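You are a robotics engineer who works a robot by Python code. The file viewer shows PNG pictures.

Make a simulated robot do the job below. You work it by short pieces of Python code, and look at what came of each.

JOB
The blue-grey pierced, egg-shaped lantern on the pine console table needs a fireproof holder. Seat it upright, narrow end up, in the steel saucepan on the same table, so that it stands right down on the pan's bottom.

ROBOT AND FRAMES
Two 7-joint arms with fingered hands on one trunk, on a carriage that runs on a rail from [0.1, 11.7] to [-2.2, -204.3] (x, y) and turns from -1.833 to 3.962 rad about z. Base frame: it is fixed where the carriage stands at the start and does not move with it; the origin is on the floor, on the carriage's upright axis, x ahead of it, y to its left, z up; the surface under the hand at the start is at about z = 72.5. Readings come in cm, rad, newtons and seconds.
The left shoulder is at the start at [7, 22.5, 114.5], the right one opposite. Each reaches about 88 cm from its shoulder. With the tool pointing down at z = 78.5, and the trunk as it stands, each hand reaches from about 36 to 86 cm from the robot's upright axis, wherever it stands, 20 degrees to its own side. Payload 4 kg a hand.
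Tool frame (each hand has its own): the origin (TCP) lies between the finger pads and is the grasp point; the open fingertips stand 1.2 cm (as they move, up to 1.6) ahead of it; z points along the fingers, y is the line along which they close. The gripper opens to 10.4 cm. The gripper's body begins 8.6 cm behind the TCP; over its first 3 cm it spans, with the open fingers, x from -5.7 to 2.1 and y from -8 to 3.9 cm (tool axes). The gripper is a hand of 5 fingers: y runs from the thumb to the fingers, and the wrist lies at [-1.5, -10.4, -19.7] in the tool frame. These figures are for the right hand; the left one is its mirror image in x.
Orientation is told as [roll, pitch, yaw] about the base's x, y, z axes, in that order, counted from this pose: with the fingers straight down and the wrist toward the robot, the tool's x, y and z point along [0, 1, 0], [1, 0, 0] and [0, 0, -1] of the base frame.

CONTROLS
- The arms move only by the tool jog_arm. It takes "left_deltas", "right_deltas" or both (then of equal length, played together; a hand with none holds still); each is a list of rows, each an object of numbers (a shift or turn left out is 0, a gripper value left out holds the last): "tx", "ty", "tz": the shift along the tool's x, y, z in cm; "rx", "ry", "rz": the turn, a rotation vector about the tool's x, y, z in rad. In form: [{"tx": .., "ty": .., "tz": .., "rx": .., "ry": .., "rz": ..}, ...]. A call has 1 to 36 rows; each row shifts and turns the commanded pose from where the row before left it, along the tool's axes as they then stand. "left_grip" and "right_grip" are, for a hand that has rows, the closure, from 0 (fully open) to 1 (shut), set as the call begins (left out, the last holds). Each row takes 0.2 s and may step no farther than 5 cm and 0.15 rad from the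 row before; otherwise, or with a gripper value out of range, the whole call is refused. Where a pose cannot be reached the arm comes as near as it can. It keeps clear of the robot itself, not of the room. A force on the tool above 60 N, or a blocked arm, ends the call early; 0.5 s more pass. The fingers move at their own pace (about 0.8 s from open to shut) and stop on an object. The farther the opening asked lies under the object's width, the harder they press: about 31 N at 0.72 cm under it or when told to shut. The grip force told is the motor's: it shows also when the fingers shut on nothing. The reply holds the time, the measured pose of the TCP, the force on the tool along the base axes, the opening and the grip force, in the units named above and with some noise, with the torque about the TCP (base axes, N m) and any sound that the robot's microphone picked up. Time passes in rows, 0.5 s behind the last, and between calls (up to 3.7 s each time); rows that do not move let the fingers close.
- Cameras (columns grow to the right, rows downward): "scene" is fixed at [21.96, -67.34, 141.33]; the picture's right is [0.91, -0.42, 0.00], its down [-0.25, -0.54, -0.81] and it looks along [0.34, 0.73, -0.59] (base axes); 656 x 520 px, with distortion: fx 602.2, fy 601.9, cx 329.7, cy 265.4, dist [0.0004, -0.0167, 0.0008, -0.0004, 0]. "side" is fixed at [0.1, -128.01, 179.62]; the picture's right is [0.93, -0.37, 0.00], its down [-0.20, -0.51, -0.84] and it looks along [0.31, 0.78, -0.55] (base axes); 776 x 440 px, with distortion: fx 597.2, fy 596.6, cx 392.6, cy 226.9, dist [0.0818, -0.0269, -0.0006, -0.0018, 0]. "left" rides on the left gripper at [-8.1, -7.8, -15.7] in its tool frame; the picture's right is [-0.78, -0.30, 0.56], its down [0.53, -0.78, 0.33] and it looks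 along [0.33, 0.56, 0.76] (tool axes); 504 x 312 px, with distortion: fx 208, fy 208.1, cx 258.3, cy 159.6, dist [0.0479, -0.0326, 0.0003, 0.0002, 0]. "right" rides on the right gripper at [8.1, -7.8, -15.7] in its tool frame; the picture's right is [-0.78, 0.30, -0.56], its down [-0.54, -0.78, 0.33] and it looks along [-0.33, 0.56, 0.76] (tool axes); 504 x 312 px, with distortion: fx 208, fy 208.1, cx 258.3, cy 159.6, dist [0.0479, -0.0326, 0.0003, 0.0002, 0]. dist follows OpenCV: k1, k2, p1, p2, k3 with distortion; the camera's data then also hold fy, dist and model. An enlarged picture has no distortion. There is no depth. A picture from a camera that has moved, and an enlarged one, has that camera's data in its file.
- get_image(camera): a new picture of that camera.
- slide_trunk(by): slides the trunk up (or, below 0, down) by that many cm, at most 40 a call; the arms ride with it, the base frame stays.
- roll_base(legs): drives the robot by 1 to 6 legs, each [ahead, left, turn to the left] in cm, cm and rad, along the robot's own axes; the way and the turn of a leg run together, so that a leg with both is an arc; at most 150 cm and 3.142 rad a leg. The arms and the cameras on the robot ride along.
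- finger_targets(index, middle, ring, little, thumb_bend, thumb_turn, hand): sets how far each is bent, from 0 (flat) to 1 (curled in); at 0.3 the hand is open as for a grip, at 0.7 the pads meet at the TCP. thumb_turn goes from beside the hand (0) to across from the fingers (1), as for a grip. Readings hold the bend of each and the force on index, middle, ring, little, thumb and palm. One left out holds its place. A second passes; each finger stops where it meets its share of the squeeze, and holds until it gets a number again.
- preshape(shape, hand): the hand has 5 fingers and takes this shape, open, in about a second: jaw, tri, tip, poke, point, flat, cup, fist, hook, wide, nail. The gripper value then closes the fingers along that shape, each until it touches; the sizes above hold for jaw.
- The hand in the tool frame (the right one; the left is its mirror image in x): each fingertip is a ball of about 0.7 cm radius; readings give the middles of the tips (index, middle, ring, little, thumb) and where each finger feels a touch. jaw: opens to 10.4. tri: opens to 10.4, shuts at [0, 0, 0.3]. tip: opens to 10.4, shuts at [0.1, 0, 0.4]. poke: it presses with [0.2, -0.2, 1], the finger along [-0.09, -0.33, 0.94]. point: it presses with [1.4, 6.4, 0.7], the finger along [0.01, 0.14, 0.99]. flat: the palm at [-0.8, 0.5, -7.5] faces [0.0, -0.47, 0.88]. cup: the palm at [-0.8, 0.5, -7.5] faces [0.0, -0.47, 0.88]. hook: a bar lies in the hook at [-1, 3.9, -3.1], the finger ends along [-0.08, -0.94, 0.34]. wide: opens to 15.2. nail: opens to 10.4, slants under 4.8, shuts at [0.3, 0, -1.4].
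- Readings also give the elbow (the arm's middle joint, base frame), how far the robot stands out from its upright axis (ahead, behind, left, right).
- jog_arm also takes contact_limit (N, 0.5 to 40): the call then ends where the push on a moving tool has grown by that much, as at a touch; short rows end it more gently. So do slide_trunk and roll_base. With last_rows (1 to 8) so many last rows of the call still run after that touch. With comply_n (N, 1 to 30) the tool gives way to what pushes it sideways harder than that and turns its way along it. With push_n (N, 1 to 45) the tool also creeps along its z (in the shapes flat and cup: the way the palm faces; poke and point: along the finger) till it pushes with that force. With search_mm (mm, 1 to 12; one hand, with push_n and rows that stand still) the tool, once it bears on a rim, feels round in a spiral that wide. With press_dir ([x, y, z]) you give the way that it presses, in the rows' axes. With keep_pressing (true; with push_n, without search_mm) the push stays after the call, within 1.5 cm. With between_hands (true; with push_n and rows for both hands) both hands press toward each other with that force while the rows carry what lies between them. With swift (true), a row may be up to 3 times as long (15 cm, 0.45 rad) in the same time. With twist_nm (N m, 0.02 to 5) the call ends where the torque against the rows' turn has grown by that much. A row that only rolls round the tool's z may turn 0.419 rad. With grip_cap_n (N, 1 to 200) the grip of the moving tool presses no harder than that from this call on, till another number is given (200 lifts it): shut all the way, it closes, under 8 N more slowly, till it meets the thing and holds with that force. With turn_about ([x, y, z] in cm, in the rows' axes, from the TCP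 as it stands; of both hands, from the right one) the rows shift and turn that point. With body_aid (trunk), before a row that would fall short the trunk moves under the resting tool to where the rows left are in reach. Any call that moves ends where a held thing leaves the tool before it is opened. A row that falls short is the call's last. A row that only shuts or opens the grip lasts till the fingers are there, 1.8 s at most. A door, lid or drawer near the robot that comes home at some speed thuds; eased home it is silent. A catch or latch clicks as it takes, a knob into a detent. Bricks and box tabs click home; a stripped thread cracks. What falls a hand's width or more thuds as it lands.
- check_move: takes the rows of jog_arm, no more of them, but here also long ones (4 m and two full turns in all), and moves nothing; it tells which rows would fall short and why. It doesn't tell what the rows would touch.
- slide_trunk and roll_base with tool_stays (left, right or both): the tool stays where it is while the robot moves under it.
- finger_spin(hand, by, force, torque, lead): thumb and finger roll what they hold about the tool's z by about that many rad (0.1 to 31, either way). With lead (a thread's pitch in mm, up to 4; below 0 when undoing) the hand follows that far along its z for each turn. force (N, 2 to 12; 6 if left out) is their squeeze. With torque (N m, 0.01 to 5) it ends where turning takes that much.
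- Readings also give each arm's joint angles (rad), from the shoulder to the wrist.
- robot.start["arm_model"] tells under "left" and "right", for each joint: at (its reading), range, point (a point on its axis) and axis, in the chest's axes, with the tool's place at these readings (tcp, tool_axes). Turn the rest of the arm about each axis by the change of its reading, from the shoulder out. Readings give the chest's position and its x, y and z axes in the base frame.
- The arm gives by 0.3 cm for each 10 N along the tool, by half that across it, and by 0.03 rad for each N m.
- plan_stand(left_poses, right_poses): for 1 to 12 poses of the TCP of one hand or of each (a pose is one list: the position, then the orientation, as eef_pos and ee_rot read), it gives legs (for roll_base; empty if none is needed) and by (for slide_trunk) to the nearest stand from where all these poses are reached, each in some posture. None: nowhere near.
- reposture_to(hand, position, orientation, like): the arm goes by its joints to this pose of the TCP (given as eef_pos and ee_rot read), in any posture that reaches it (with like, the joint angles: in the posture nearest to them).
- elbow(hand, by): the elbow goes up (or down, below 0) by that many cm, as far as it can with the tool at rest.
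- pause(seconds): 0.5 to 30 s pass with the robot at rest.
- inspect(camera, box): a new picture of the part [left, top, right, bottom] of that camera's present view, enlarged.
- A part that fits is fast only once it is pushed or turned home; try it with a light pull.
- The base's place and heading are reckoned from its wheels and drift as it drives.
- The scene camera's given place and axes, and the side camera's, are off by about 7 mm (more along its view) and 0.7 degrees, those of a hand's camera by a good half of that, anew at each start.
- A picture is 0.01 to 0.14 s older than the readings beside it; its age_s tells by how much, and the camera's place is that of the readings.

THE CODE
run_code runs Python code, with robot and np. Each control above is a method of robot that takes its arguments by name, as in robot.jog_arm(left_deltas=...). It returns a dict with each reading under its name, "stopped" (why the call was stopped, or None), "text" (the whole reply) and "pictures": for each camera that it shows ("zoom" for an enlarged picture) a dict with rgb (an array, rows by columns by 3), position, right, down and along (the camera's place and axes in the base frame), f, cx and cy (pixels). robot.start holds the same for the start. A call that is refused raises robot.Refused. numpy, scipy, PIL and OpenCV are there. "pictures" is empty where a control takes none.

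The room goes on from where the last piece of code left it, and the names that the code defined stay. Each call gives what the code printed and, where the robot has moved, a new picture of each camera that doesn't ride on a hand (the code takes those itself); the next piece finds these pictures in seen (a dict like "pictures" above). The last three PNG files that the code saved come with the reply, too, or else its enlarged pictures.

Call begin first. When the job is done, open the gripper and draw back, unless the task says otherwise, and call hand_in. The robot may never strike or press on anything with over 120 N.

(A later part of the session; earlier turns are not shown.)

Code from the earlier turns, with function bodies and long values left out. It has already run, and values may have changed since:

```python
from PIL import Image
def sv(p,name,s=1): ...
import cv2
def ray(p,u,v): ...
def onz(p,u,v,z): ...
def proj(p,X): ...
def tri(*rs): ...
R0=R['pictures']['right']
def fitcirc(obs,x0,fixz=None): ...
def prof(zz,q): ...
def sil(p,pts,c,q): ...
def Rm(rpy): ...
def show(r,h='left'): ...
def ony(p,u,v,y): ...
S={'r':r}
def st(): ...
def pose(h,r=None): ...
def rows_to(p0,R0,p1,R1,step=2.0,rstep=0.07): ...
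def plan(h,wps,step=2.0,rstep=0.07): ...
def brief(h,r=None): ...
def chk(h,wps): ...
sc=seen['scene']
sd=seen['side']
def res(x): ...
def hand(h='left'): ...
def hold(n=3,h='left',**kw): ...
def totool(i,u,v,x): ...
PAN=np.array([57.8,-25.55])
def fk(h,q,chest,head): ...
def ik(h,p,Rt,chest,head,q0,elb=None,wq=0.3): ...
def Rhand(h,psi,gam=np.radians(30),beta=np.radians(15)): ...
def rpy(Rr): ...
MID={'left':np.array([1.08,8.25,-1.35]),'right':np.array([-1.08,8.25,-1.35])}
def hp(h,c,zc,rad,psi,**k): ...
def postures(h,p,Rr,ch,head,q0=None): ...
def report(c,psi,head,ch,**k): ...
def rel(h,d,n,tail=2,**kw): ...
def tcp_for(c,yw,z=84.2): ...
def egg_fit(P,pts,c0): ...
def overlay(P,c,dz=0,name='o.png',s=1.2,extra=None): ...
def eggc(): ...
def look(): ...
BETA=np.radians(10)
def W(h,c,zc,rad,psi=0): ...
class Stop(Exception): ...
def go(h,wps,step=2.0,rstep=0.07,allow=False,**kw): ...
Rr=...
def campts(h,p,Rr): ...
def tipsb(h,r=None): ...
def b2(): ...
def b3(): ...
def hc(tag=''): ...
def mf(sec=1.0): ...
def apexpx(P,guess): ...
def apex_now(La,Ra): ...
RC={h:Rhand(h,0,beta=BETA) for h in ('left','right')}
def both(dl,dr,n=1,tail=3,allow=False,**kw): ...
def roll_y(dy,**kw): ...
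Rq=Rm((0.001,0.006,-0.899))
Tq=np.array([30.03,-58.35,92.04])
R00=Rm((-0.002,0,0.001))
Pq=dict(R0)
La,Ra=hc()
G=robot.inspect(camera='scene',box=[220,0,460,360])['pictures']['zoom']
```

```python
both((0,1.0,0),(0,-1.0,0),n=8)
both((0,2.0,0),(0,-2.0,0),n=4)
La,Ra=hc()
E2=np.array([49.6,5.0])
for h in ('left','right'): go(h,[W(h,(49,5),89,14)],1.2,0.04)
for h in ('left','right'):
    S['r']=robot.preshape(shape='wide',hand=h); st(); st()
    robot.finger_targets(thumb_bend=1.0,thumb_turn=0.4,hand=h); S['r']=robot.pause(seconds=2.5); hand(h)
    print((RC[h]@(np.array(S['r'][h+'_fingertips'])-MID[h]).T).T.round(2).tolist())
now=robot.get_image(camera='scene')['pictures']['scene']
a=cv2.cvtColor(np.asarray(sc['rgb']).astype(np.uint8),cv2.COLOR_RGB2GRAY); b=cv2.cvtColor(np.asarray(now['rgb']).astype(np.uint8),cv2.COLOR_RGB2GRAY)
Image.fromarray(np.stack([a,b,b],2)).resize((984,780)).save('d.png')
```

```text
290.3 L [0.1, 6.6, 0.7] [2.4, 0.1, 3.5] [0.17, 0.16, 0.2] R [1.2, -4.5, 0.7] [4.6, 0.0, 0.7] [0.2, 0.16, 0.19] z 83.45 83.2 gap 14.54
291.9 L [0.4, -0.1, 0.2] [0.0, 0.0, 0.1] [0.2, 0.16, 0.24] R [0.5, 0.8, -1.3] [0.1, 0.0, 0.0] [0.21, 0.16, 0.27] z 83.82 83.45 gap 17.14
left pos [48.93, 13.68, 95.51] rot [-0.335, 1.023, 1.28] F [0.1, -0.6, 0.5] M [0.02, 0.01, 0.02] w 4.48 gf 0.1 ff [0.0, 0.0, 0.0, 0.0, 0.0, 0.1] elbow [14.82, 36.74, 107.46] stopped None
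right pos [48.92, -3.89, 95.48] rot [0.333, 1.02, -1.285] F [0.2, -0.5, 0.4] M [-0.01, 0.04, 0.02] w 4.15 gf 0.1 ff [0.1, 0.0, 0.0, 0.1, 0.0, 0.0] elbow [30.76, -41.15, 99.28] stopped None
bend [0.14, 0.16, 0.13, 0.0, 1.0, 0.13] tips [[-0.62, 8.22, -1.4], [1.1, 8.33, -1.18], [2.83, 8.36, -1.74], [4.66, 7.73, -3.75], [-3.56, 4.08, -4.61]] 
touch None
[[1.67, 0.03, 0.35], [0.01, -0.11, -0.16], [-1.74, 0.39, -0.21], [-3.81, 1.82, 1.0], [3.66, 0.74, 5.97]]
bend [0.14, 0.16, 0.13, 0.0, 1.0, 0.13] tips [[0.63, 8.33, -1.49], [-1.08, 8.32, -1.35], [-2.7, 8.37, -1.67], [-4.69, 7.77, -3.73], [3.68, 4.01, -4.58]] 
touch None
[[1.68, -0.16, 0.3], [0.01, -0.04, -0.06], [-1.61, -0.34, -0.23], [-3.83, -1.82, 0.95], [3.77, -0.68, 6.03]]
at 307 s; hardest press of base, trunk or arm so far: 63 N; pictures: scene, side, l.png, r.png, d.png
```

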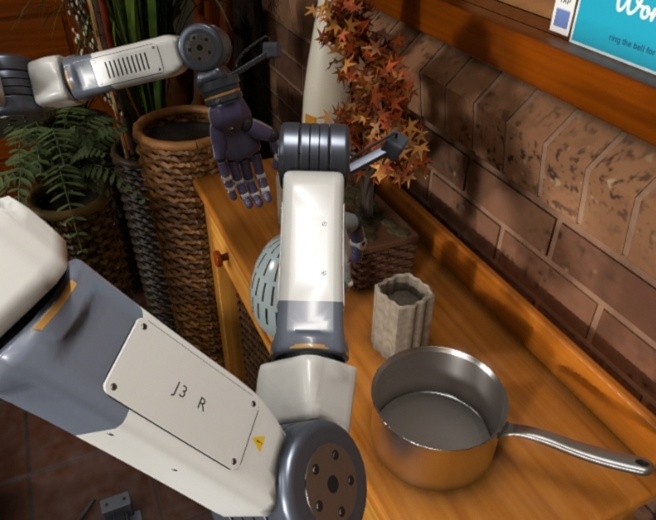

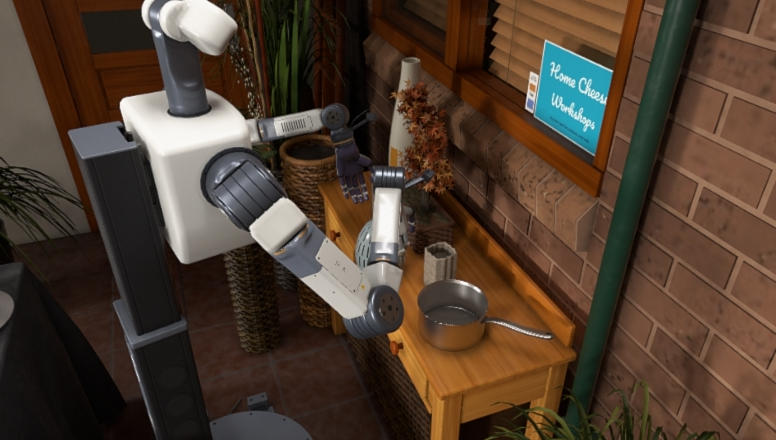

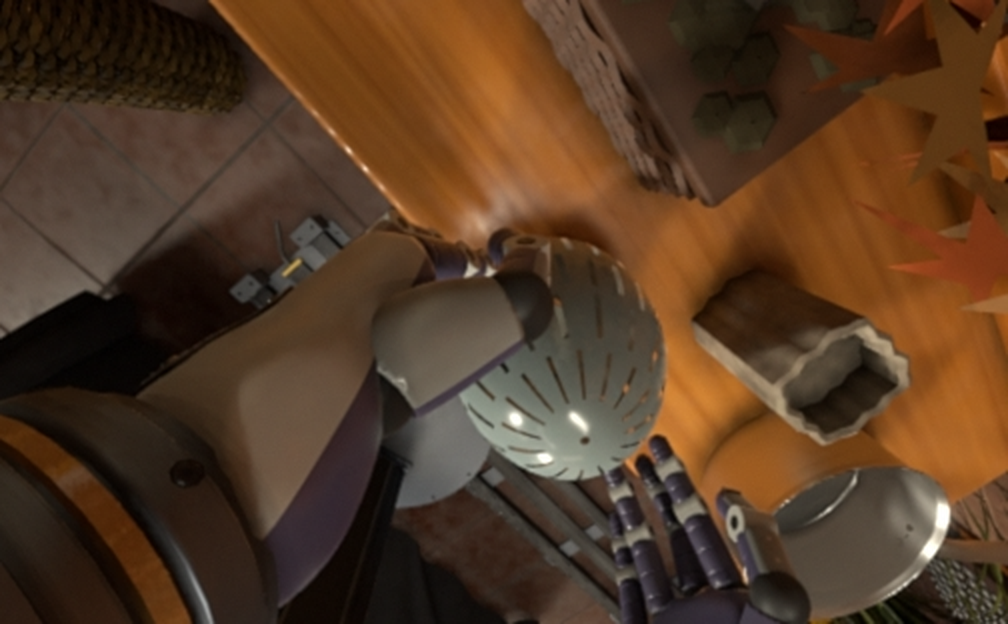

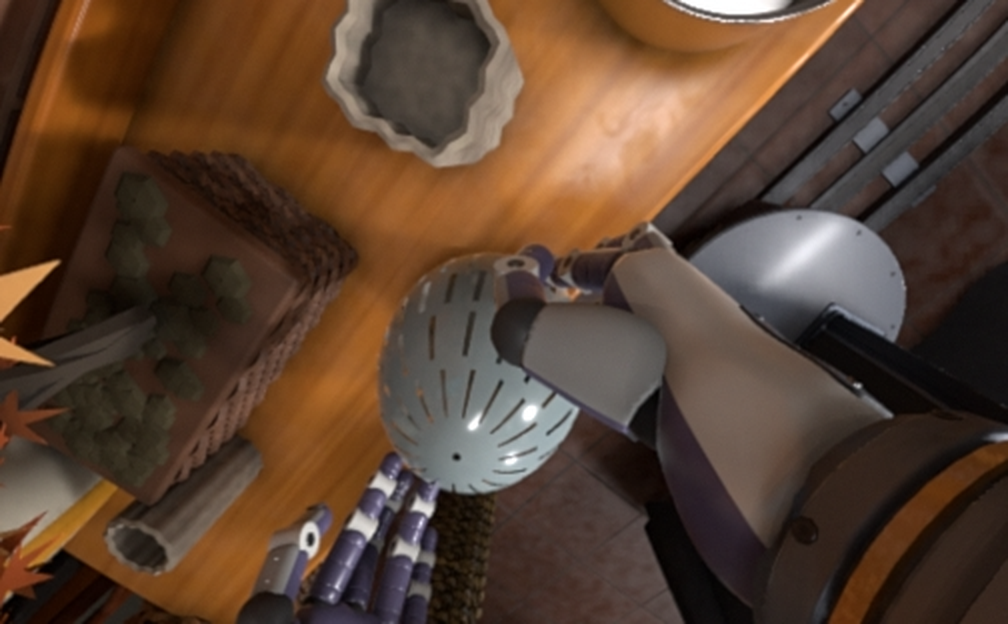

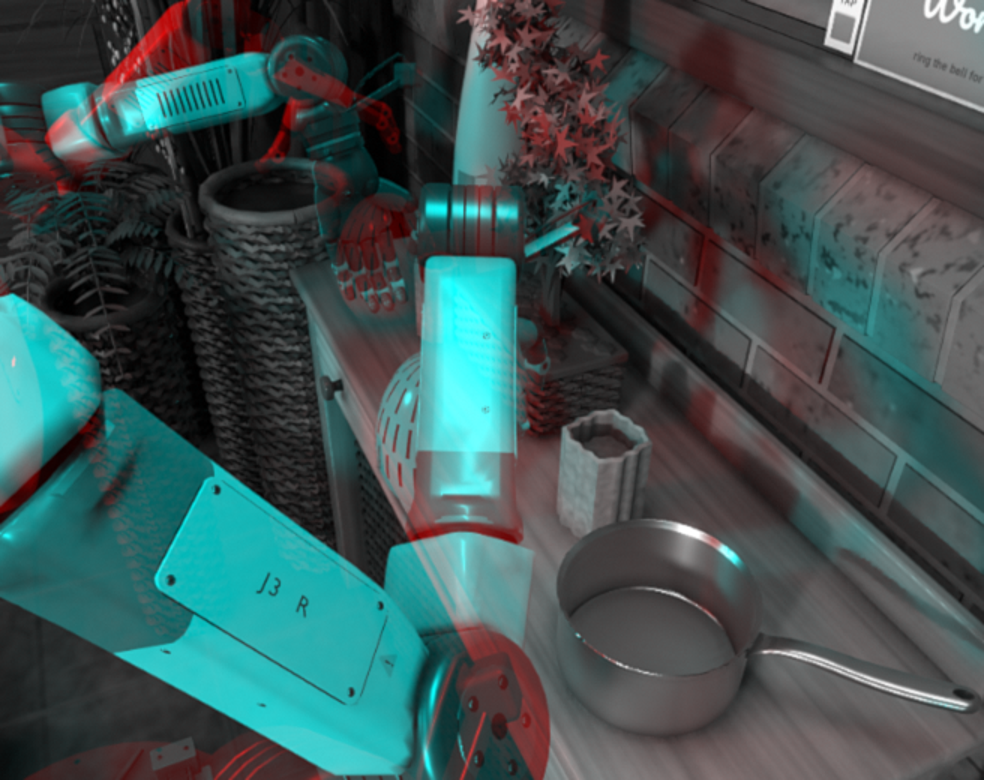

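```python
a=apexpx(La,(292,220)); b=apexpx(Ra,(228,228)); X,e=tri(ray(La,*a),ray(Ra,*b)); print(X,e)
E2=X[:2]+np.array([-0.15,-0.1]); print(E2)
for h in ('left','right'):
    go(h,[W(h,E2,83,10.5)],1.0,0.05)
    go(h,[W(h,E2,81.25,8.6)],0.5,0.05,contact_limit=3); print(tipsb(h).round(2).tolist(),S['r'][h+'_joint angles'])
for i in range(10):
    fl=sum(S['r']['left_finger forces'][:3]); fr=sum(S['r']['right_finger forces'][:3])
    if fl>0.8 and fr>0.8: break
    both((0,-0.2*(fl<=0.8),0),(0,0.2*(fr<=0.8),0),tail=2)
for i in range(14):
    both((0,-0.3,0),(0,0.3,0),n=2,tail=2)
    if sum(S['r']['left_finger forces'][:3])+sum(S['r']['right_finger forces'][:3])>52: break
b2()
for i in range(4): st(); b3()
```

```text
[49.90852486  5.1506909  89.69280355] [0.32, 0.32]
[49.75852486  5.0506909 ]
left pos [49.77, 10.44, 89.58] rot [-0.333, 1.024, 1.281] F [0.6, 0.5, 0.6] M [0.0, 0.01, 0.03] w 4.6 gf 0.1 ff [0.0, 0.0, 0.0, 0.0, 0.0, 0.1] elbow [15.43, 34.44, 104.55] stopped None
left pos [49.77, 8.4, 87.79] rot [-0.351, 1.014, 1.268] F [-0.1, -0.8, -0.3] M [0.0, 0.0, 0.02] w 4.6 gf 0.0 ff [0.0, 0.0, 0.0, 0.0, 0.1, 0.0] elbow [15.89, 33.25, 103.81] stopped None
[[51.55, 13.75, 81.62], [49.89, 13.62, 81.1], [48.15, 14.12, 81.04], [46.07, 15.54, 82.24], [53.6, 14.34, 87.26]] [0.621, 0.634, -0.794, 1.644, 1.14, -1.351, 1.986]
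right pos [49.7, 0.07, 89.64] rot [0.344, 1.027, -1.275] F [0.6, -0.3, 0.4] M [-0.01, -0.01, 0.01] w 4.61 gf 0.2 ff [0.0, 0.0, 0.0, 0.1, 0.0, 0.0] elbow [29.64, -38.3, 97.63] stopped None
right pos [49.55, 1.6, 87.85] rot [0.335, 1.02, -1.278] F [0.3, -0.5, 0.3] M [-0.04, 0.01, 0.04] w 4.61 gf 0.1 ff [0.1, 0.0, 0.1, 0.1, 0.1, 0.1] elbow [29.53, -37.04, 97.61] stopped None
[[51.31, -3.86, 81.6], [49.63, -3.74, 81.24], [48.02, -4.05, 81.08], [45.8, -5.54, 82.27], [53.31, -4.23, 87.31]] [0.506, 0.267, -0.808, 1.754, 0.609, -1.463, 2.625]
314.6 L [-1.1, 0.0, 0.7] [0.0, 0.1, 0.1] [0.14, 0.16, 0.13] R [0.2, -0.3, 0.4] [0.1, 0.0, 0.0] [0.14, 0.16, 0.13] z 81.11 81.19 gap 17.22
315.5 L [-0.8, 0.6, -0.2] [0.1, 0.0, 0.0] [0.14, 0.16, 0.13] R [0.4, 0.1, -0.3] [0.0, 0.1, 0.0] [0.14, 0.16, 0.13] z 81.24 81.31 gap 16.7
316.2 L [-0.4, 0.5, -0.4] [0.0, 0.0, 0.0] [0.14, 0.16, 0.13] R [-0.2, 0.6, 0.3] [0.0, 0.1, 0.0] [0.14, 0.16, 0.13] z 81.18 81.16 gap 16.37
316.9 L [-0.3, 0.7, 0.0] [0.0, 0.8, 0.0] [0.14, 0.16, 0.13] R [1.2, -0.1, -0.3] [0.0, 0.0, 0.1] [0.14, 0.16, 0.13] z 81.16 81.27 gap 16.17
317.6 L [-0.6, 2.1, 0.4] [0.1, 1.7, 0.0] [0.14, 0.15, 0.13] R [-0.7, -0.9, -0.3] [0.1, 0.1, 0.0] [0.14, 0.16, 0.13] z 81.18 81.27 gap 15.49
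318.5 L [-0.6, 1.5, 0.6] [0.0, 1.8, 0.0] [0.14, 0.15, 0.13] R [-0.3, -0.6, 0.5] [0.0, 0.1, 0.1] [0.14, 0.16, 0.13] z 81.21 81.17 gap 15.44
319.5 L [-0.4, 1.0, -0.4] [0.0, 1.8, 0.0] [0.14, 0.15, 0.13] R [0.4, -0.3, -0.1] [0.0, 0.8, 0.0] [0.14, 0.15, 0.13] z 81.2 81.24 gap 15.43
320.3 L [0.0, 2.0, -1.0] [0.1, 1.7, 0.1] [0.14, 0.15, 0.13] R [0.8, -2.1, -0.3] [0.1, 1.7, 0.0] [0.14, 0.14, 0.13] z 81.21 81.29 gap 15.09
321.2 L [-0.3, 4.0, 1.2] [0.5, 2.9, 0.1] [0.14, 0.14, 0.13] R [-0.7, -4.0, 2.1] [0.7, 3.3, 0.0] [0.14, 0.14, 0.13] z 81.21 81.3 gap 15.2
322.3 L [0.6, 4.9, 1.7] [1.1, 3.8, 0.3] [0.13, 0.14, 0.12] R [0.3, -5.2, 1.3] [1.3, 4.2, 0.2] [0.13, 0.13, 0.13] z 81.3 81.24 gap 14.91
323.6 L [-0.5, 7.0, 2.3] [1.5, 5.0, 0.8] [0.13, 0.13, 0.12] R [-1.4, -7.4, 1.2] [1.9, 5.4, 0.9] [0.12, 0.13, 0.12] z 81.31 81.35 gap 14.76
324.7 L [0.3, 9.9, 1.6] [2.0, 7.0, 1.0] [0.12, 0.13, 0.11] R [-0.5, -10.0, 2.9] [3.1, 7.2, 0.8] [0.12, 0.12, 0.11] z 81.35 81.42 gap 14.85
325.9 L [0.0, 11.5, 1.9] [2.2, 7.8, 1.4] [0.12, 0.12, 0.11] R [-1.6, -13.4, 2.9] [3.6, 8.0, 1.2] [0.11, 0.12, 0.11] z 81.35 81.33 gap 14.84
326.9 L [-0.4, 13.3, 3.3] [3.3, 8.3, 2.1] [0.11, 0.12, 0.1] R [-1.6, -15.1, 4.6] [4.4, 8.9, 1.8] [0.11, 0.12, 0.1] z 81.36 81.28 gap 14.63
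328.0 L [-0.8, 15.6, 3.0] [3.7, 9.5, 2.6] [0.1, 0.11, 0.09] R [-1.6, -16.3, 4.1] [5.0, 9.5, 2.5] [0.1, 0.11, 0.1] z 81.41 81.28 gap 14.75
329.3 L [-0.2, 17.2, 3.1] [4.6, 8.9, 4.1] [0.09, 0.1, 0.09] R [-1.2, -19.1, 5.4] [5.4, 10.2, 3.8] [0.09, 0.1, 0.09] z 81.49 81.29 gap 14.58
330.6 L [-1.5, 19.8, 4.5] [5.6, 9.8, 4.8] [0.09, 0.09, 0.08] R [-0.6, -21.4, 5.7] [6.1, 11.1, 4.6] [0.08, 0.09, 0.08] z 81.33 81.38 gap 14.64
332.0 L [-2.6, 21.6, 3.9] [6.1, 10.4, 5.5] [0.08, 0.09, 0.07] R [-2.4, -24.2, 6.2] [6.8, 10.9, 5.5] [0.07, 0.09, 0.08] z 81.38 81.37 gap 14.49
333.0 L [-1.1, 23.9, 4.8] [6.9, 11.2, 6.1] [0.07, 0.08, 0.07] R [-3.0, -24.8, 7.0] [7.5, 11.7, 6.3] [0.07, 0.08, 0.07] z 81.34 81.29 gap 14.62
334.3 L [-2.5, 25.4, 3.4] [7.5, 11.9, 6.8] [0.06, 0.08, 0.06] R [-1.8, -26.5, 7.0] [8.1, 12.3, 7.0] [0.06, 0.08, 0.06] z 81.32 81.34 gap 14.55
  l tips [[51.63, 12.28, 81.69], [49.91, 12.62, 81.1], [48.03, 12.47, 81.16]] F [-2.5, 25.4, 3.4] ff [7.5, 11.9, 6.8] bend [0.06, 0.08, 0.06]
  r tips [[51.58, -1.95, 81.74], [49.87, -2.21, 81.14], [48.04, -2.11, 81.16]] F [-1.8, -26.5, 7.0] ff [8.1, 12.3, 7.0] bend [0.06, 0.08, 0.06]
  sumF [-4.3 -1.1 10.4] stopped None
334.8 L [-1.9, 25.9, 4.4] [7.5, 11.9, 6.7] [0.06, 0.08, 0.06] R [-1.4, -27.2, 6.1] [8.1, 12.3, 6.9] [0.06, 0.08, 0.06] z 81.32 81.34 gap 14.55
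335.3 L [-1.2, 26.6, 4.5] [7.5, 11.9, 6.7] [0.06, 0.08, 0.06] R [-2.4, -26.4, 6.1] [8.0, 12.3, 6.9] [0.06, 0.08, 0.06] z 81.32 81.34 gap 14.55
335.8 L [-1.6, 24.8, 3.8] [7.5, 11.9, 6.7] [0.06, 0.07, 0.06] R [-2.5, -27.7, 7.0] [8.2, 12.4, 6.9] [0.06, 0.08, 0.06] z 81.32 81.35 gap 14.55
336.4 L [-1.3, 25.4, 4.2] [7.5, 11.8, 6.6] [0.06, 0.07, 0.06] R [-2.8, -26.9, 5.9] [8.0, 12.3, 6.8] [0.06, 0.08, 0.06] z 81.32 81.35 gap 14.55
at 336 s; hardest press of base, trunk or arm so far: 63 N; pictures: scene, side
```

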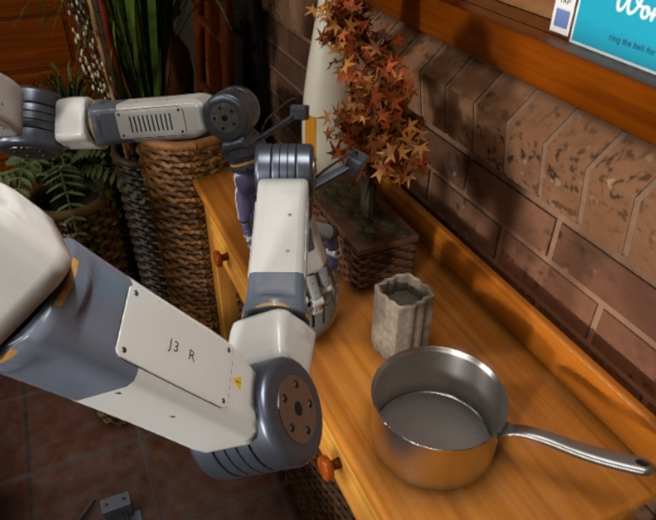

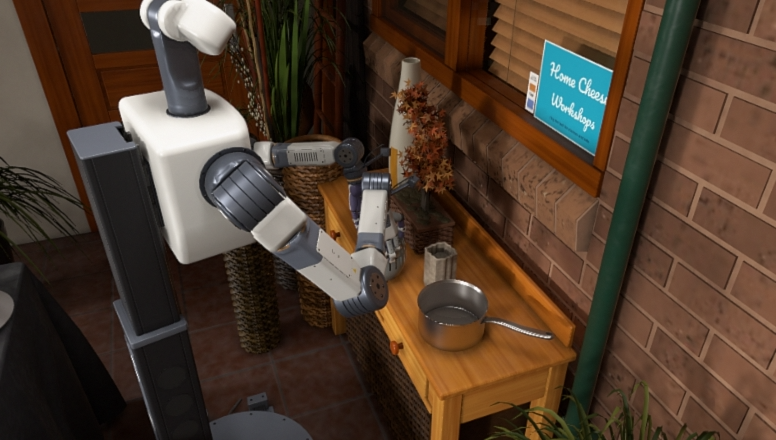

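```python
def apex_track(La,Ra):
    g=S.get('g',((272,212),(247,221)))
    a=apexpx(La,g[0]); b=apexpx(Ra,g[1]); a=apexpx(La,a); b=apexpx(Ra,b); S['g']=(a,b)
    X,e=tri(ray(La,*a),ray(Ra,*b)); tm=(tipsb('left')[:3].mean(0)+tipsb('right')[:3].mean(0))/2
    print('apex px',a.round(2),b.round(2),'X',X.round(2),'rel tips',(X-tm).round(2)); return X
def trunk(by):
    S['r']=robot.slide_trunk(by=by); b3()
    if S['r']['stopped']: raise Stop(S['r']['stopped'])
def held():
    a,b=mf(0.6); s=a+b; print('sum',s.round(2),'squeeze',np.hypot(*a[:2]).round(1))
    if s[2]>-4.3 or np.hypot(*a[:2])<20: raise Stop('hold changed')
def turn(da):
    S['r']=r=robot.roll_base(legs=[[0,0,da]]); b3(); print(r['robot x, y, heading'],r['stopped'])
    if r['stopped']: raise Stop(r['stopped'])
La,Ra=hc(); apex_track(La,Ra)
trunk(0.7); trunk(0.6); trunk(0.5); held()
La,Ra=hc(); apex_track(La,Ra)
roll_y(-4); held()
La,Ra=hc(); apex_track(La,Ra)
```

```text
apex px [265.65 209.77] [241.42 228.5 ] X [50.47  6.05 91.34] rel tips [ 0.62  0.87 10.  ]
337.3 L [0.6, 26.9, -1.6] [7.6, 11.4, 6.3] [0.05, 0.07, 0.05] R [1.4, -26.4, -2.0] [7.4, 11.2, 6.3] [0.05, 0.07, 0.06] z 81.62 81.37 gap 14.53
338.1 L [0.1, 26.0, -1.4] [7.3, 11.2, 6.4] [0.05, 0.06, 0.05] R [0.1, -25.3, -2.5] [7.7, 11.1, 6.1] [0.05, 0.07, 0.06] z 82.17 81.87 gap 14.43
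338.9 L [0.1, 25.9, -2.3] [7.4, 11.1, 6.3] [0.05, 0.06, 0.05] R [1.4, -25.5, -3.4] [7.6, 11.0, 6.2] [0.05, 0.07, 0.06] z 82.82 82.45 gap 14.48
sum [-0.59 -0.1  -5.27] squeeze 25.5
apex px [265.09 208.13] [242.64 229.55] X [50.58  6.13 92.64] rel tips [ 0.62  0.89 10.01]
341.1 L [0.2, 25.9, -2.4] [7.5, 11.2, 6.1] [0.05, 0.06, 0.05] R [0.0, -25.8, -3.0] [7.8, 11.0, 6.1] [0.05, 0.07, 0.05] z 82.5 82.38 gap 14.64
[-0.29, -16.48, 0.202] None
sum [ 1.16  0.21 -3.1 ] squeeze 14.8
Traceback (most recent call last):
  File "code66", line 19, in <module>
    roll_y(-4); held()
                ~~~~^^
  File "code66", line 12, in held
    if s[2]>-4.3 or np.hypot(*a[:2])<20: raise Stop('hold changed')
                                         ^^^^^^^^^^^^^^^^^^^^^^^^^^
Stop: hold changed
at 342 s; hardest press of base, trunk or arm so far: 63 N; pictures: scene, side, l.png, r.png
```

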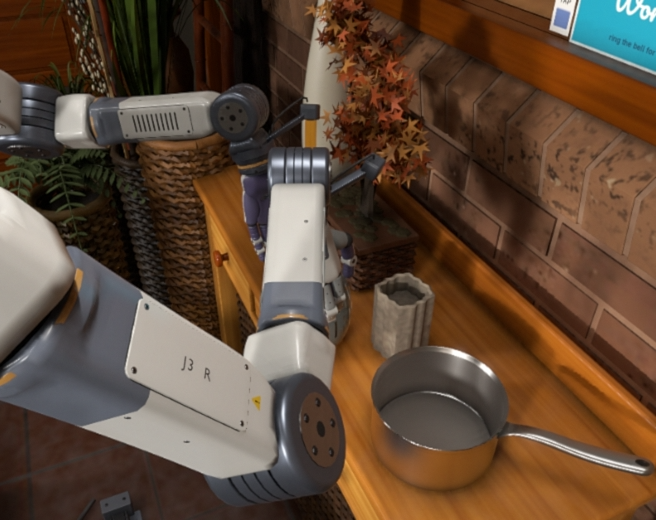

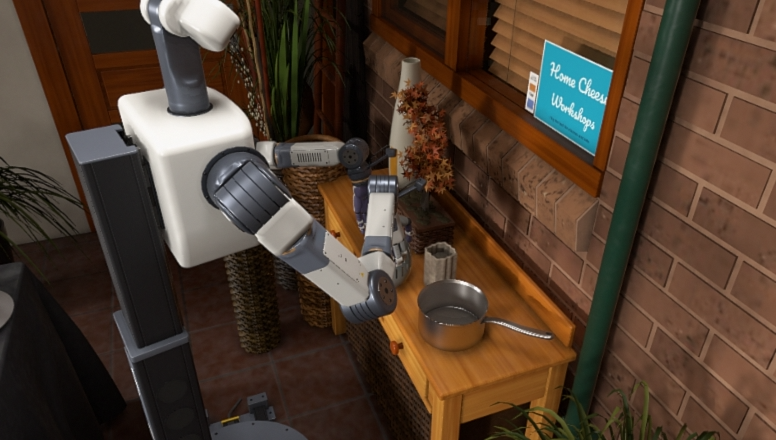

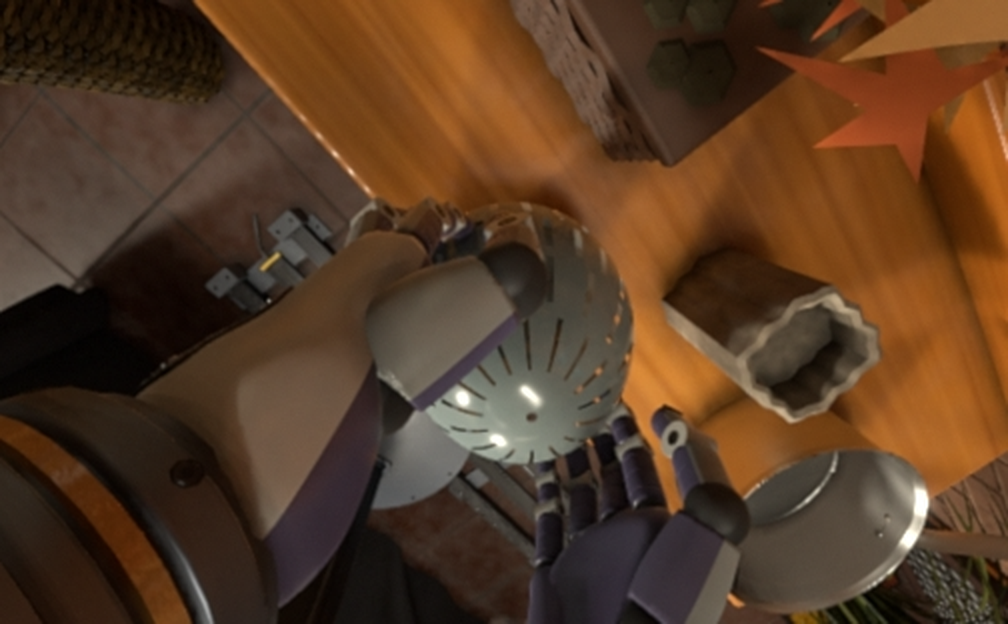

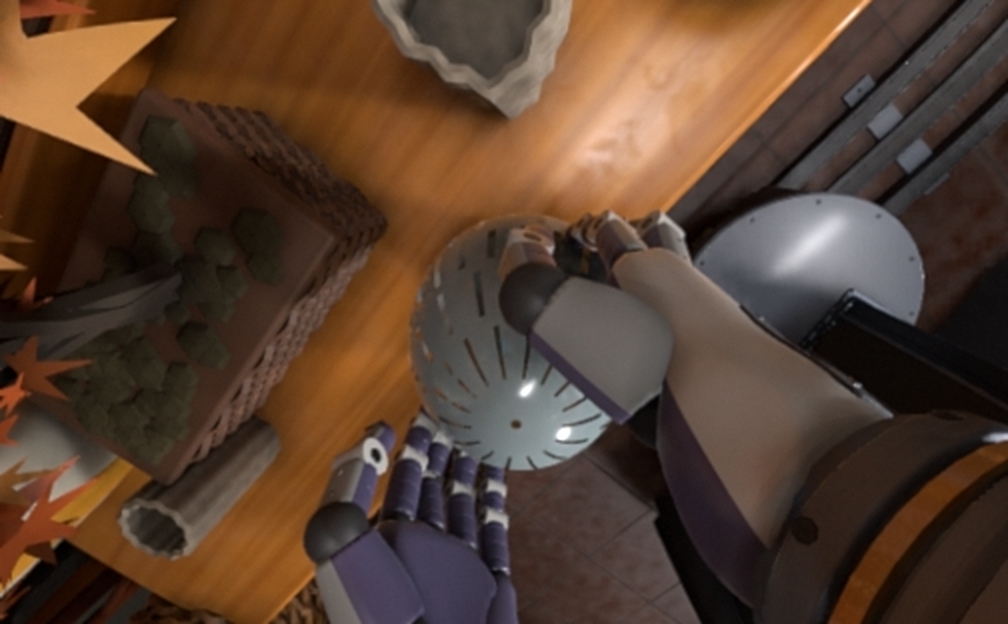

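```python
print(S['r']['text'])
for i in range(3): st(); b3()
print(S['r']['left_eef_pos'],S['r']['left_ee_rot'],S['r']['right_eef_pos'],S['r']['right_ee_rot'])
La,Ra=hc()
```

```text
time_s: 341.7
left_eef_pos: [49.88, 1.98, 89.14]
left_ee_rot: [-0.303, 0.927, 1.329]
left_ft_force: [1.2, 9.0, 0.3]
left_mean force: [0.42, 14.75, -1.47]
left_moment: [0.56, -0.05, -0.02]
left_gripper_width: 4.79
left_gripper_force: 4.2
left_shape: fingers
left_bend: [0.11, 0.11, 0.11, 0.0, 0.98, 0.07]
left_finger forces: [2.4, 4.9, 1.5, 0.0, 0.0, 0.1]
left_fingertips: [[-0.7, 8.58, -1.66], [1.07, 8.93, -1.77], [2.81, 8.53, -1.88], [4.67, 7.73, -3.76], [-3.81, 4.16, -4.79]]
left_touch: [[-0.46, 8.55, -1.15], [1.06, 8.81, -1.36], [2.54, 8.39, -1.37], -, -]
left_joint angles: [0.661, 0.585, -0.871, 1.682, 1.019, -1.391, 2.121]
left_elbow: [17.2, 27.98, 105.6]
right_eef_pos: [50.1, 0.85, 88.77]
right_ee_rot: [0.294, 0.926, -1.324]
right_ft_force: [0.8, -8.0, 0.8]
right_mean force: [0.74, -14.54, -1.63]
right_moment: [-0.51, -0.07, 0.07]
right_gripper_width: 4.76
right_gripper_force: 4.3
right_shape: fingers
right_bend: [0.11, 0.12, 0.11, 0.0, 0.99, 0.07]
right_finger forces: [2.5, 4.3, 1.6, 0.1, 0.0, 0.0]
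right_fingertips: [[0.67, 8.65, -1.73], [-1.02, 8.94, -1.68], [-2.78, 8.43, -1.84], [-4.69, 7.68, -3.75], [3.72, 4.14, -4.68]]
right_touch: [[0.54, 8.4, -1.14], [-1.05, 8.71, -1.24], [-2.7, 8.24, -1.41], -, -]
right_joint angles: [0.578, 0.155, -0.871, 1.635, 0.532, -1.534, 2.665]
right_elbow: [31.36, -37.04, 100.13]
trunk travel left (down, up): [-77.3, 16.7]
robot x, y, heading: [-0.29, -16.49, 0.202]
stands out: [59.4, 56.7, 51.7, 207.8]
chest position: [-0.18, -16.37, 127.76]
chest axes: [[0.9797, 0.2007, -0.0003], [-0.2007, 0.9797, -0.0002], [0.0003, 0.0003, 1.0]]
hardest press of base, trunk or arm so far: 63 N
stops so far: 3
342.2 L [2.0, 8.9, 0.4] [2.6, 5.1, 1.6] [0.11, 0.11, 0.1] R [1.0, -8.1, 0.3] [2.2, 4.2, 2.1] [0.1, 0.11, 0.11] z 82.98 82.64 gap 14.14
342.8 L [0.7, 8.9, 0.3] [2.5, 5.1, 1.4] [0.11, 0.11, 0.1] R [0.4, -8.0, 0.2] [2.1, 3.8, 2.5] [0.11, 0.11, 0.11] z 82.98 82.66 gap 14.16
343.3 L [1.8, 8.8, -0.3] [2.9, 5.0, 1.6] [0.11, 0.11, 0.1] R [0.9, -8.0, 0.3] [2.4, 3.6, 2.7] [0.11, 0.11, 0.11] z 83.0 82.65 gap 14.17
[49.87, 1.97, 89.18] [-0.307, 0.932, 1.324] [50.06, 0.78, 88.86] [0.298, 0.931, -1.32]
at 343 s; hardest press of base, trunk or arm so far: 63 N; pictures: scene, side, l.png, r.png
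```

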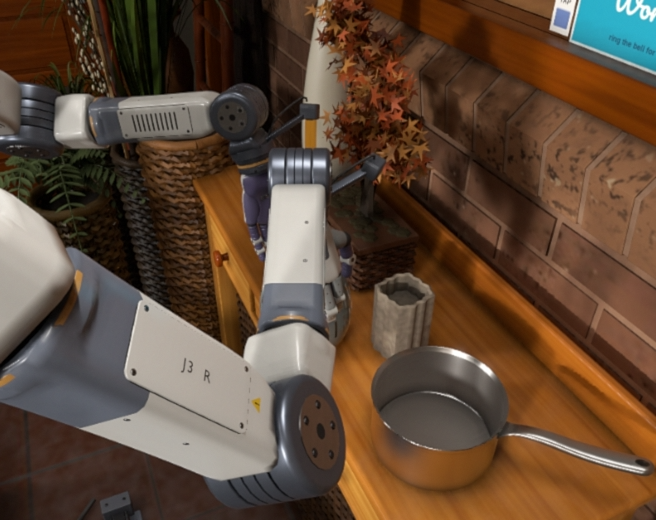

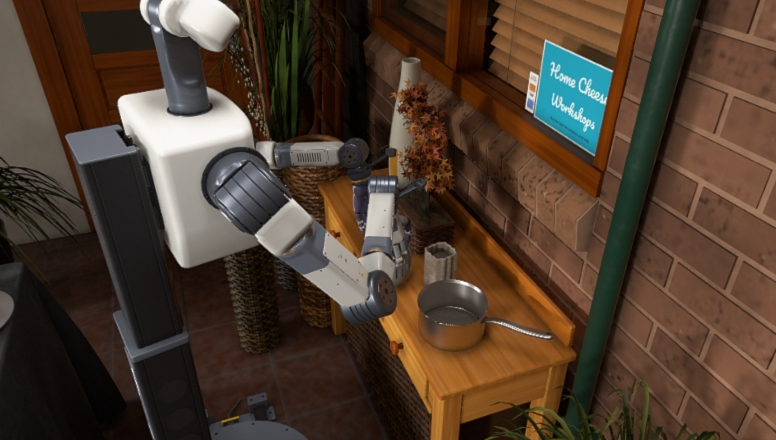

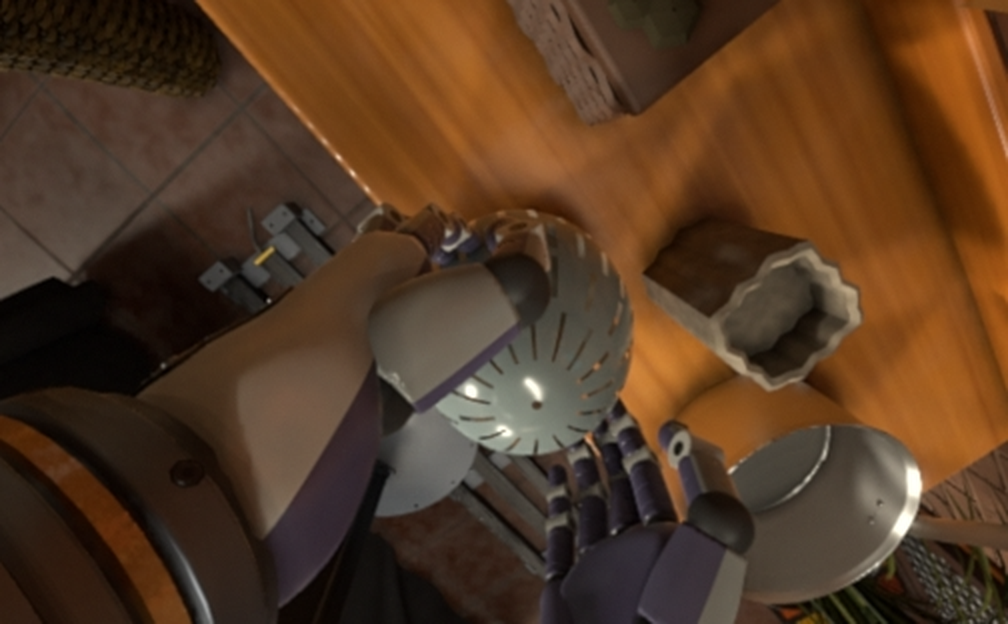

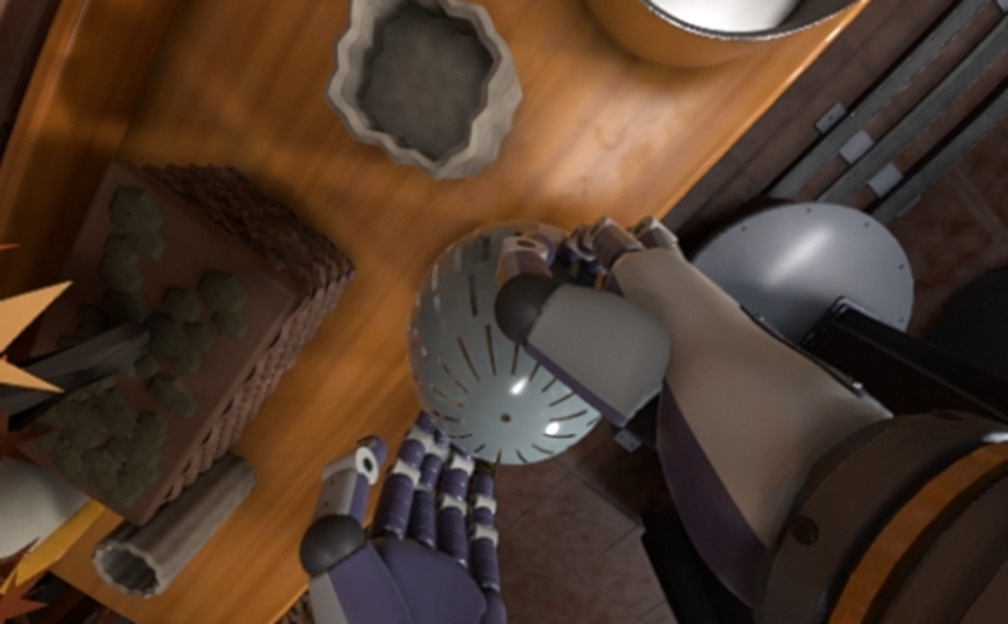

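```python
both((0,1.2,0),(0,-1.2,0),n=10)
both((0,2.0,0),(0,-2.0,0),n=4)
E3=np.array([50.0,1.3])
for h in ('left','right'): go(h,[W(h,E3,84,11)],1.0,0.03)
La,Ra=hc()
zch=S['r']['chest position'][2]
for by,head in [(-12,0.0),(-10,-0.05),(-16.4,0.1)]:
    print('---',by,head)
    for c in (E3,PAN):
        for h in ('left','right'):
            p,Rr=hp(h,c,81.3,4.0,0,beta=BETA)
            o=[x for x in postures(h,p,Rr,np.array([-0.2,by,zch]),head) if x[0]>0.15]
            print(c,h,[(x[0],x[2].tolist()) for x in o])
```

```text
346.0 L [0.6, 0.9, -0.6] [0.0, 1.4, 0.1] [0.14, 0.14, 0.12] R [0.5, -0.8, 0.3] [0.0, 0.5, 0.1] [0.14, 0.15, 0.13] z 83.04 82.87 gap 14.61
347.5 L [-0.3, -0.2, -0.7] [0.0, 0.1, 0.0] [0.14, 0.16, 0.12] R [0.4, 1.0, 0.5] [0.0, 0.1, 0.0] [0.14, 0.16, 0.13] z 83.09 83.01 gap 18.35
left pos [50.09, 7.0, 90.71] rot [-0.345, 1.018, 1.272] F [-0.5, 0.1, -0.2] M [0.02, 0.0, 0.06] w 4.63 gf 0.1 ff [0.0, 0.1, 0.0, 0.0, 0.0, 0.1] elbow [15.16, 30.16, 106.77] stopped None
right pos [49.9, -4.45, 90.69] rot [0.332, 1.023, -1.281] F [0.6, -0.4, 0.7] M [0.04, 0.02, 0.0] w 4.6 gf 0.2 ff [0.0, 0.0, 0.0, 0.0, 0.0, 0.0] elbow [29.22, -42.3, 99.37] stopped None
--- -12 0.0
[50.   1.3] left [(0.21, [15.0, 12.0, 95.0]), (0.41, [16.0, 23.0, 97.0]), (0.64, [19.0, 30.0, 102.0]), (0.71, [21.0, 33.0, 107.0]), (0.63, [24.0, 35.0, 112.0]), (0.57, [26.0, 36.0, 116.0]), (0.51, [28.0, 36.0, 120.0])]
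[50.   1.3] right [(0.23, [20.0, -28.0, 97.0]), (0.43, [26.0, -34.0, 100.0]), (0.31, [31.0, -38.0, 104.0])]
[ 57.8  -25.55] left [(0.23, [27.0, 3.0, 101.0]), (0.37, [31.0, 8.0, 104.0]), (0.47, [34.0, 11.0, 108.0]), (0.39, [37.0, 12.0, 112.0]), (0.31, [39.0, 12.0, 117.0])]
[ 57.8  -25.55] right [(0.19, [23.0, -28.0, 99.0]), (0.28, [22.0, -36.0, 97.0]), (0.44, [23.0, -44.0, 99.0]), (0.62, [24.0, -50.0, 103.0]), (0.79, [26.0, -54.0, 107.0]), (0.82, [28.0, -56.0, 112.0]), (0.78, [30.0, -56.0, 116.0]), (0.77, [32.0, -56.0, 120.0])]
--- -10 -0.05
[50.   1.3] left [(0.22, [15.0, 14.0, 95.0]), (0.43, [17.0, 24.0, 97.0]), (0.66, [20.0, 31.0, 102.0]), (0.65, [23.0, 35.0, 107.0]), (0.56, [25.0, 37.0, 112.0]), (0.48, [28.0, 37.0, 116.0]), (0.41, [30.0, 37.0, 120.0])]
[50.   1.3] right [(0.22, [20.0, -26.0, 97.0]), (0.43, [25.0, -33.0, 100.0]), (0.36, [30.0, -37.0, 104.0]), (0.19, [34.0, -39.0, 110.0])]
[ 57.8  -25.55] left [(0.24, [28.0, 5.0, 101.0]), (0.39, [32.0, 9.0, 104.0]), (0.45, [35.0, 12.0, 108.0]), (0.33, [38.0, 13.0, 112.0]), (0.26, [40.0, 12.0, 117.0])]
[ 57.8  -25.55] right [(0.18, [23.0, -27.0, 99.0]), (0.28, [22.0, -34.0, 98.0]), (0.42, [22.0, -42.0, 99.0]), (0.6, [23.0, -48.0, 103.0]), (0.78, [25.0, -52.0, 107.0]), (0.89, [27.0, -54.0, 111.0]), (0.86, [29.0, -55.0, 116.0]), (0.77, [31.0, -55.0, 120.0])]
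--- -16.4 0.1
[50.   1.3] left [(0.19, [15.0, 9.0, 95.0]), (0.38, [15.0, 19.0, 98.0]), (0.6, [17.0, 26.0, 102.0]), (0.79, [19.0, 30.0, 107.0]), (0.8, [21.0, 32.0, 111.0]), (0.75, [23.0, 33.0, 116.0]), (0.72, [25.0, 33.0, 120.0])]
[50.   1.3] right [(0.24, [22.0, -30.0, 97.0]), (0.43, [28.0, -36.0, 100.0]), (0.21, [34.0, -39.0, 104.0])]
[ 57.8  -25.55] left [(0.21, [26.0, 1.0, 102.0]), (0.35, [29.0, 6.0, 104.0]), (0.45, [32.0, 9.0, 108.0]), (0.49, [35.0, 11.0, 112.0]), (0.44, [37.0, 10.0, 117.0])]
[ 57.8  -25.55] right [(0.19, [23.0, -30.0, 98.0]), (0.29, [23.0, -39.0, 97.0]), (0.46, [24.0, -48.0, 99.0]), (0.65, [26.0, -54.0, 103.0]), (0.74, [29.0, -57.0, 107.0]), (0.67, [31.0, -59.0, 112.0]), (0.62, [33.0, -59.0, 116.0]), (0.59, [35.0, -59.0, 120.0])]
at 350 s; hardest press of base, trunk or arm so far: 63 N; pictures: scene, side, l.png, r.png
```

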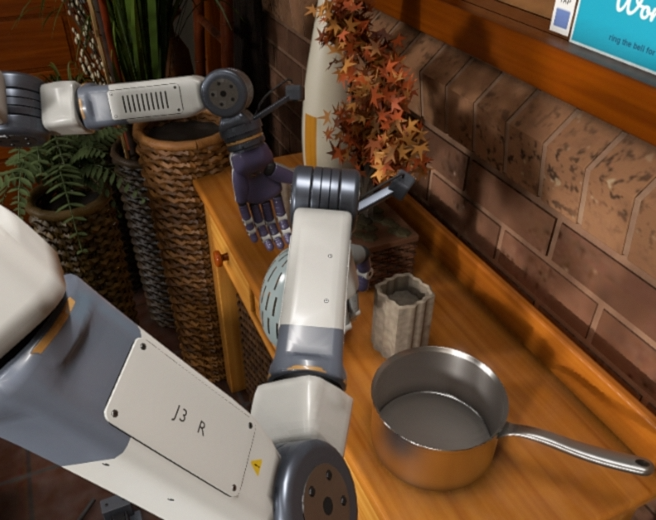

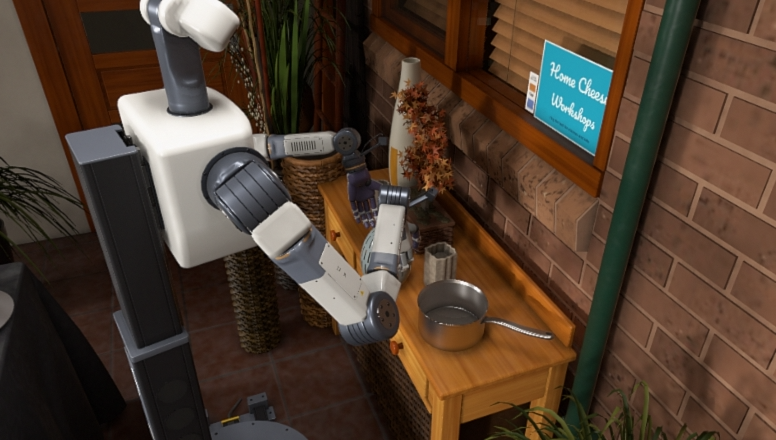

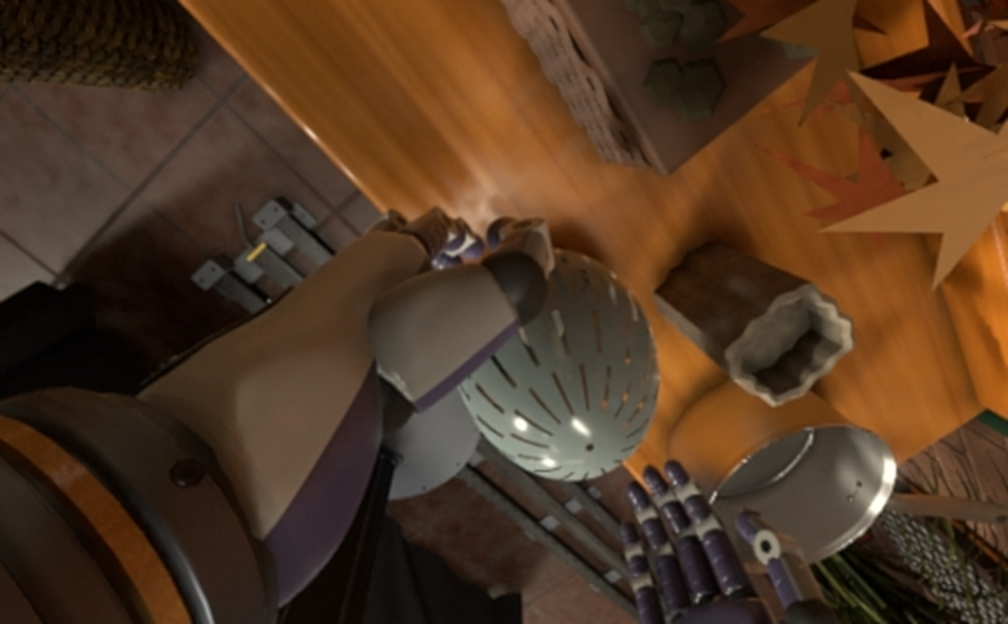

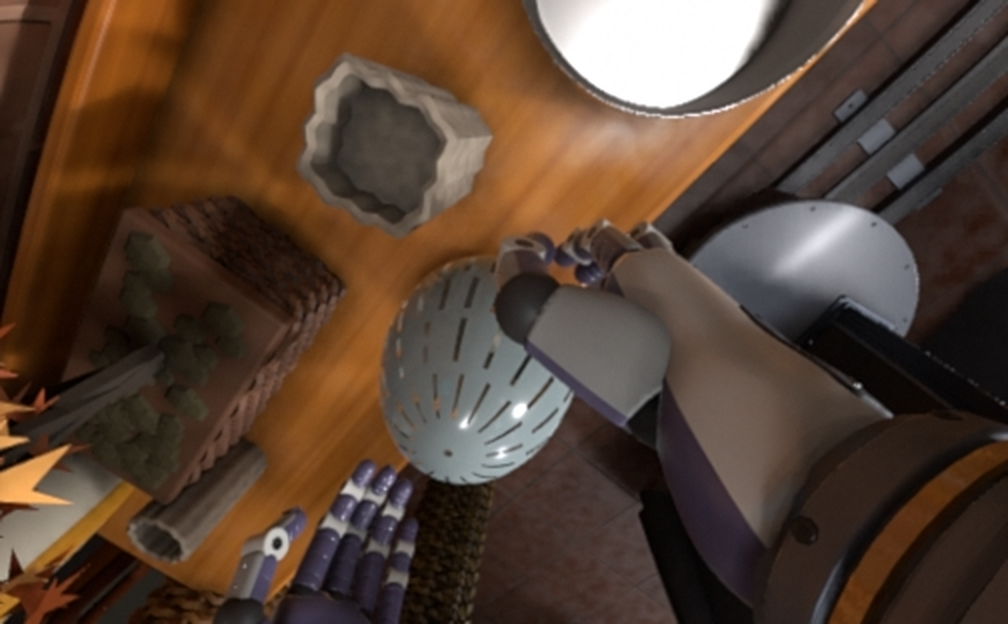

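```python
a=apexpx(La,(295,224)); b=apexpx(Ra,(224,226.5)); X,e=tri(ray(La,*a),ray(Ra,*b)); print(X,e)
both((-2,0,4),(-2,0,4),n=6)
trunk(5)
hd=S['r']['robot x, y, heading'][2]
S['r']=r=robot.roll_base(legs=[[4.4*np.sin(hd),4.4*np.cos(hd),0],[0,0,-hd]],tool_stays='both'); print(r['stopped'],r['robot x, y, heading'],r['chest position']); brief('left'); brief('right')
print(r['left_joint angles'],r['right_joint angles'])
if r['stopped']: raise Stop()
La,Ra=hc()
```

```text
[50.15655724  1.33276422 89.74851696] [0.29, 0.29]
351.7 L [-0.5, -0.6, 0.1] [0.0, 0.0, 0.1] [0.14, 0.16, 0.12] R [1.1, -0.2, 0.1] [0.1, 0.1, 0.0] [0.14, 0.16, 0.13] z 88.11 87.97 gap 22.27
353.0 L [0.1, 0.3, 0.2] [0.1, 0.0, 0.0] [0.14, 0.16, 0.12] R [-0.1, 0.1, 0.2] [0.0, 0.0, 0.0] [0.14, 0.16, 0.13] z 93.02 93.0 gap 22.27
None [-0.07, -12.05, 0.004] [-0.16, -11.99, 132.82]
left pos [47.8, 7.24, 99.74] rot [-0.34, 1.022, 1.282] F [0.2, -0.3, 0.4] M [-0.01, -0.01, 0.0] w 4.64 gf 0.1 ff [0.0, 0.0, 0.0, 0.0, 0.0, 0.0] elbow [17.26, 37.78, 115.13] stopped None
right pos [47.98, -4.03, 99.56] rot [0.338, 1.022, -1.269] F [0.2, -0.4, 0.9] M [0.02, -0.02, 0.02] w 4.6 gf 0.1 ff [0.1, 0.0, 0.0, 0.0, 0.0, 0.1] elbow [26.6, -40.05, 105.25] stopped None
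[0.457, 0.955, -0.632, 1.963, 1.244, -1.318, 2.203] [0.574, 0.216, -0.831, 1.833, 0.703, -1.595, 2.545]
at 356 s; hardest press of base, trunk or arm so far: 63 N; pictures: scene, side, l.png, r.png
```

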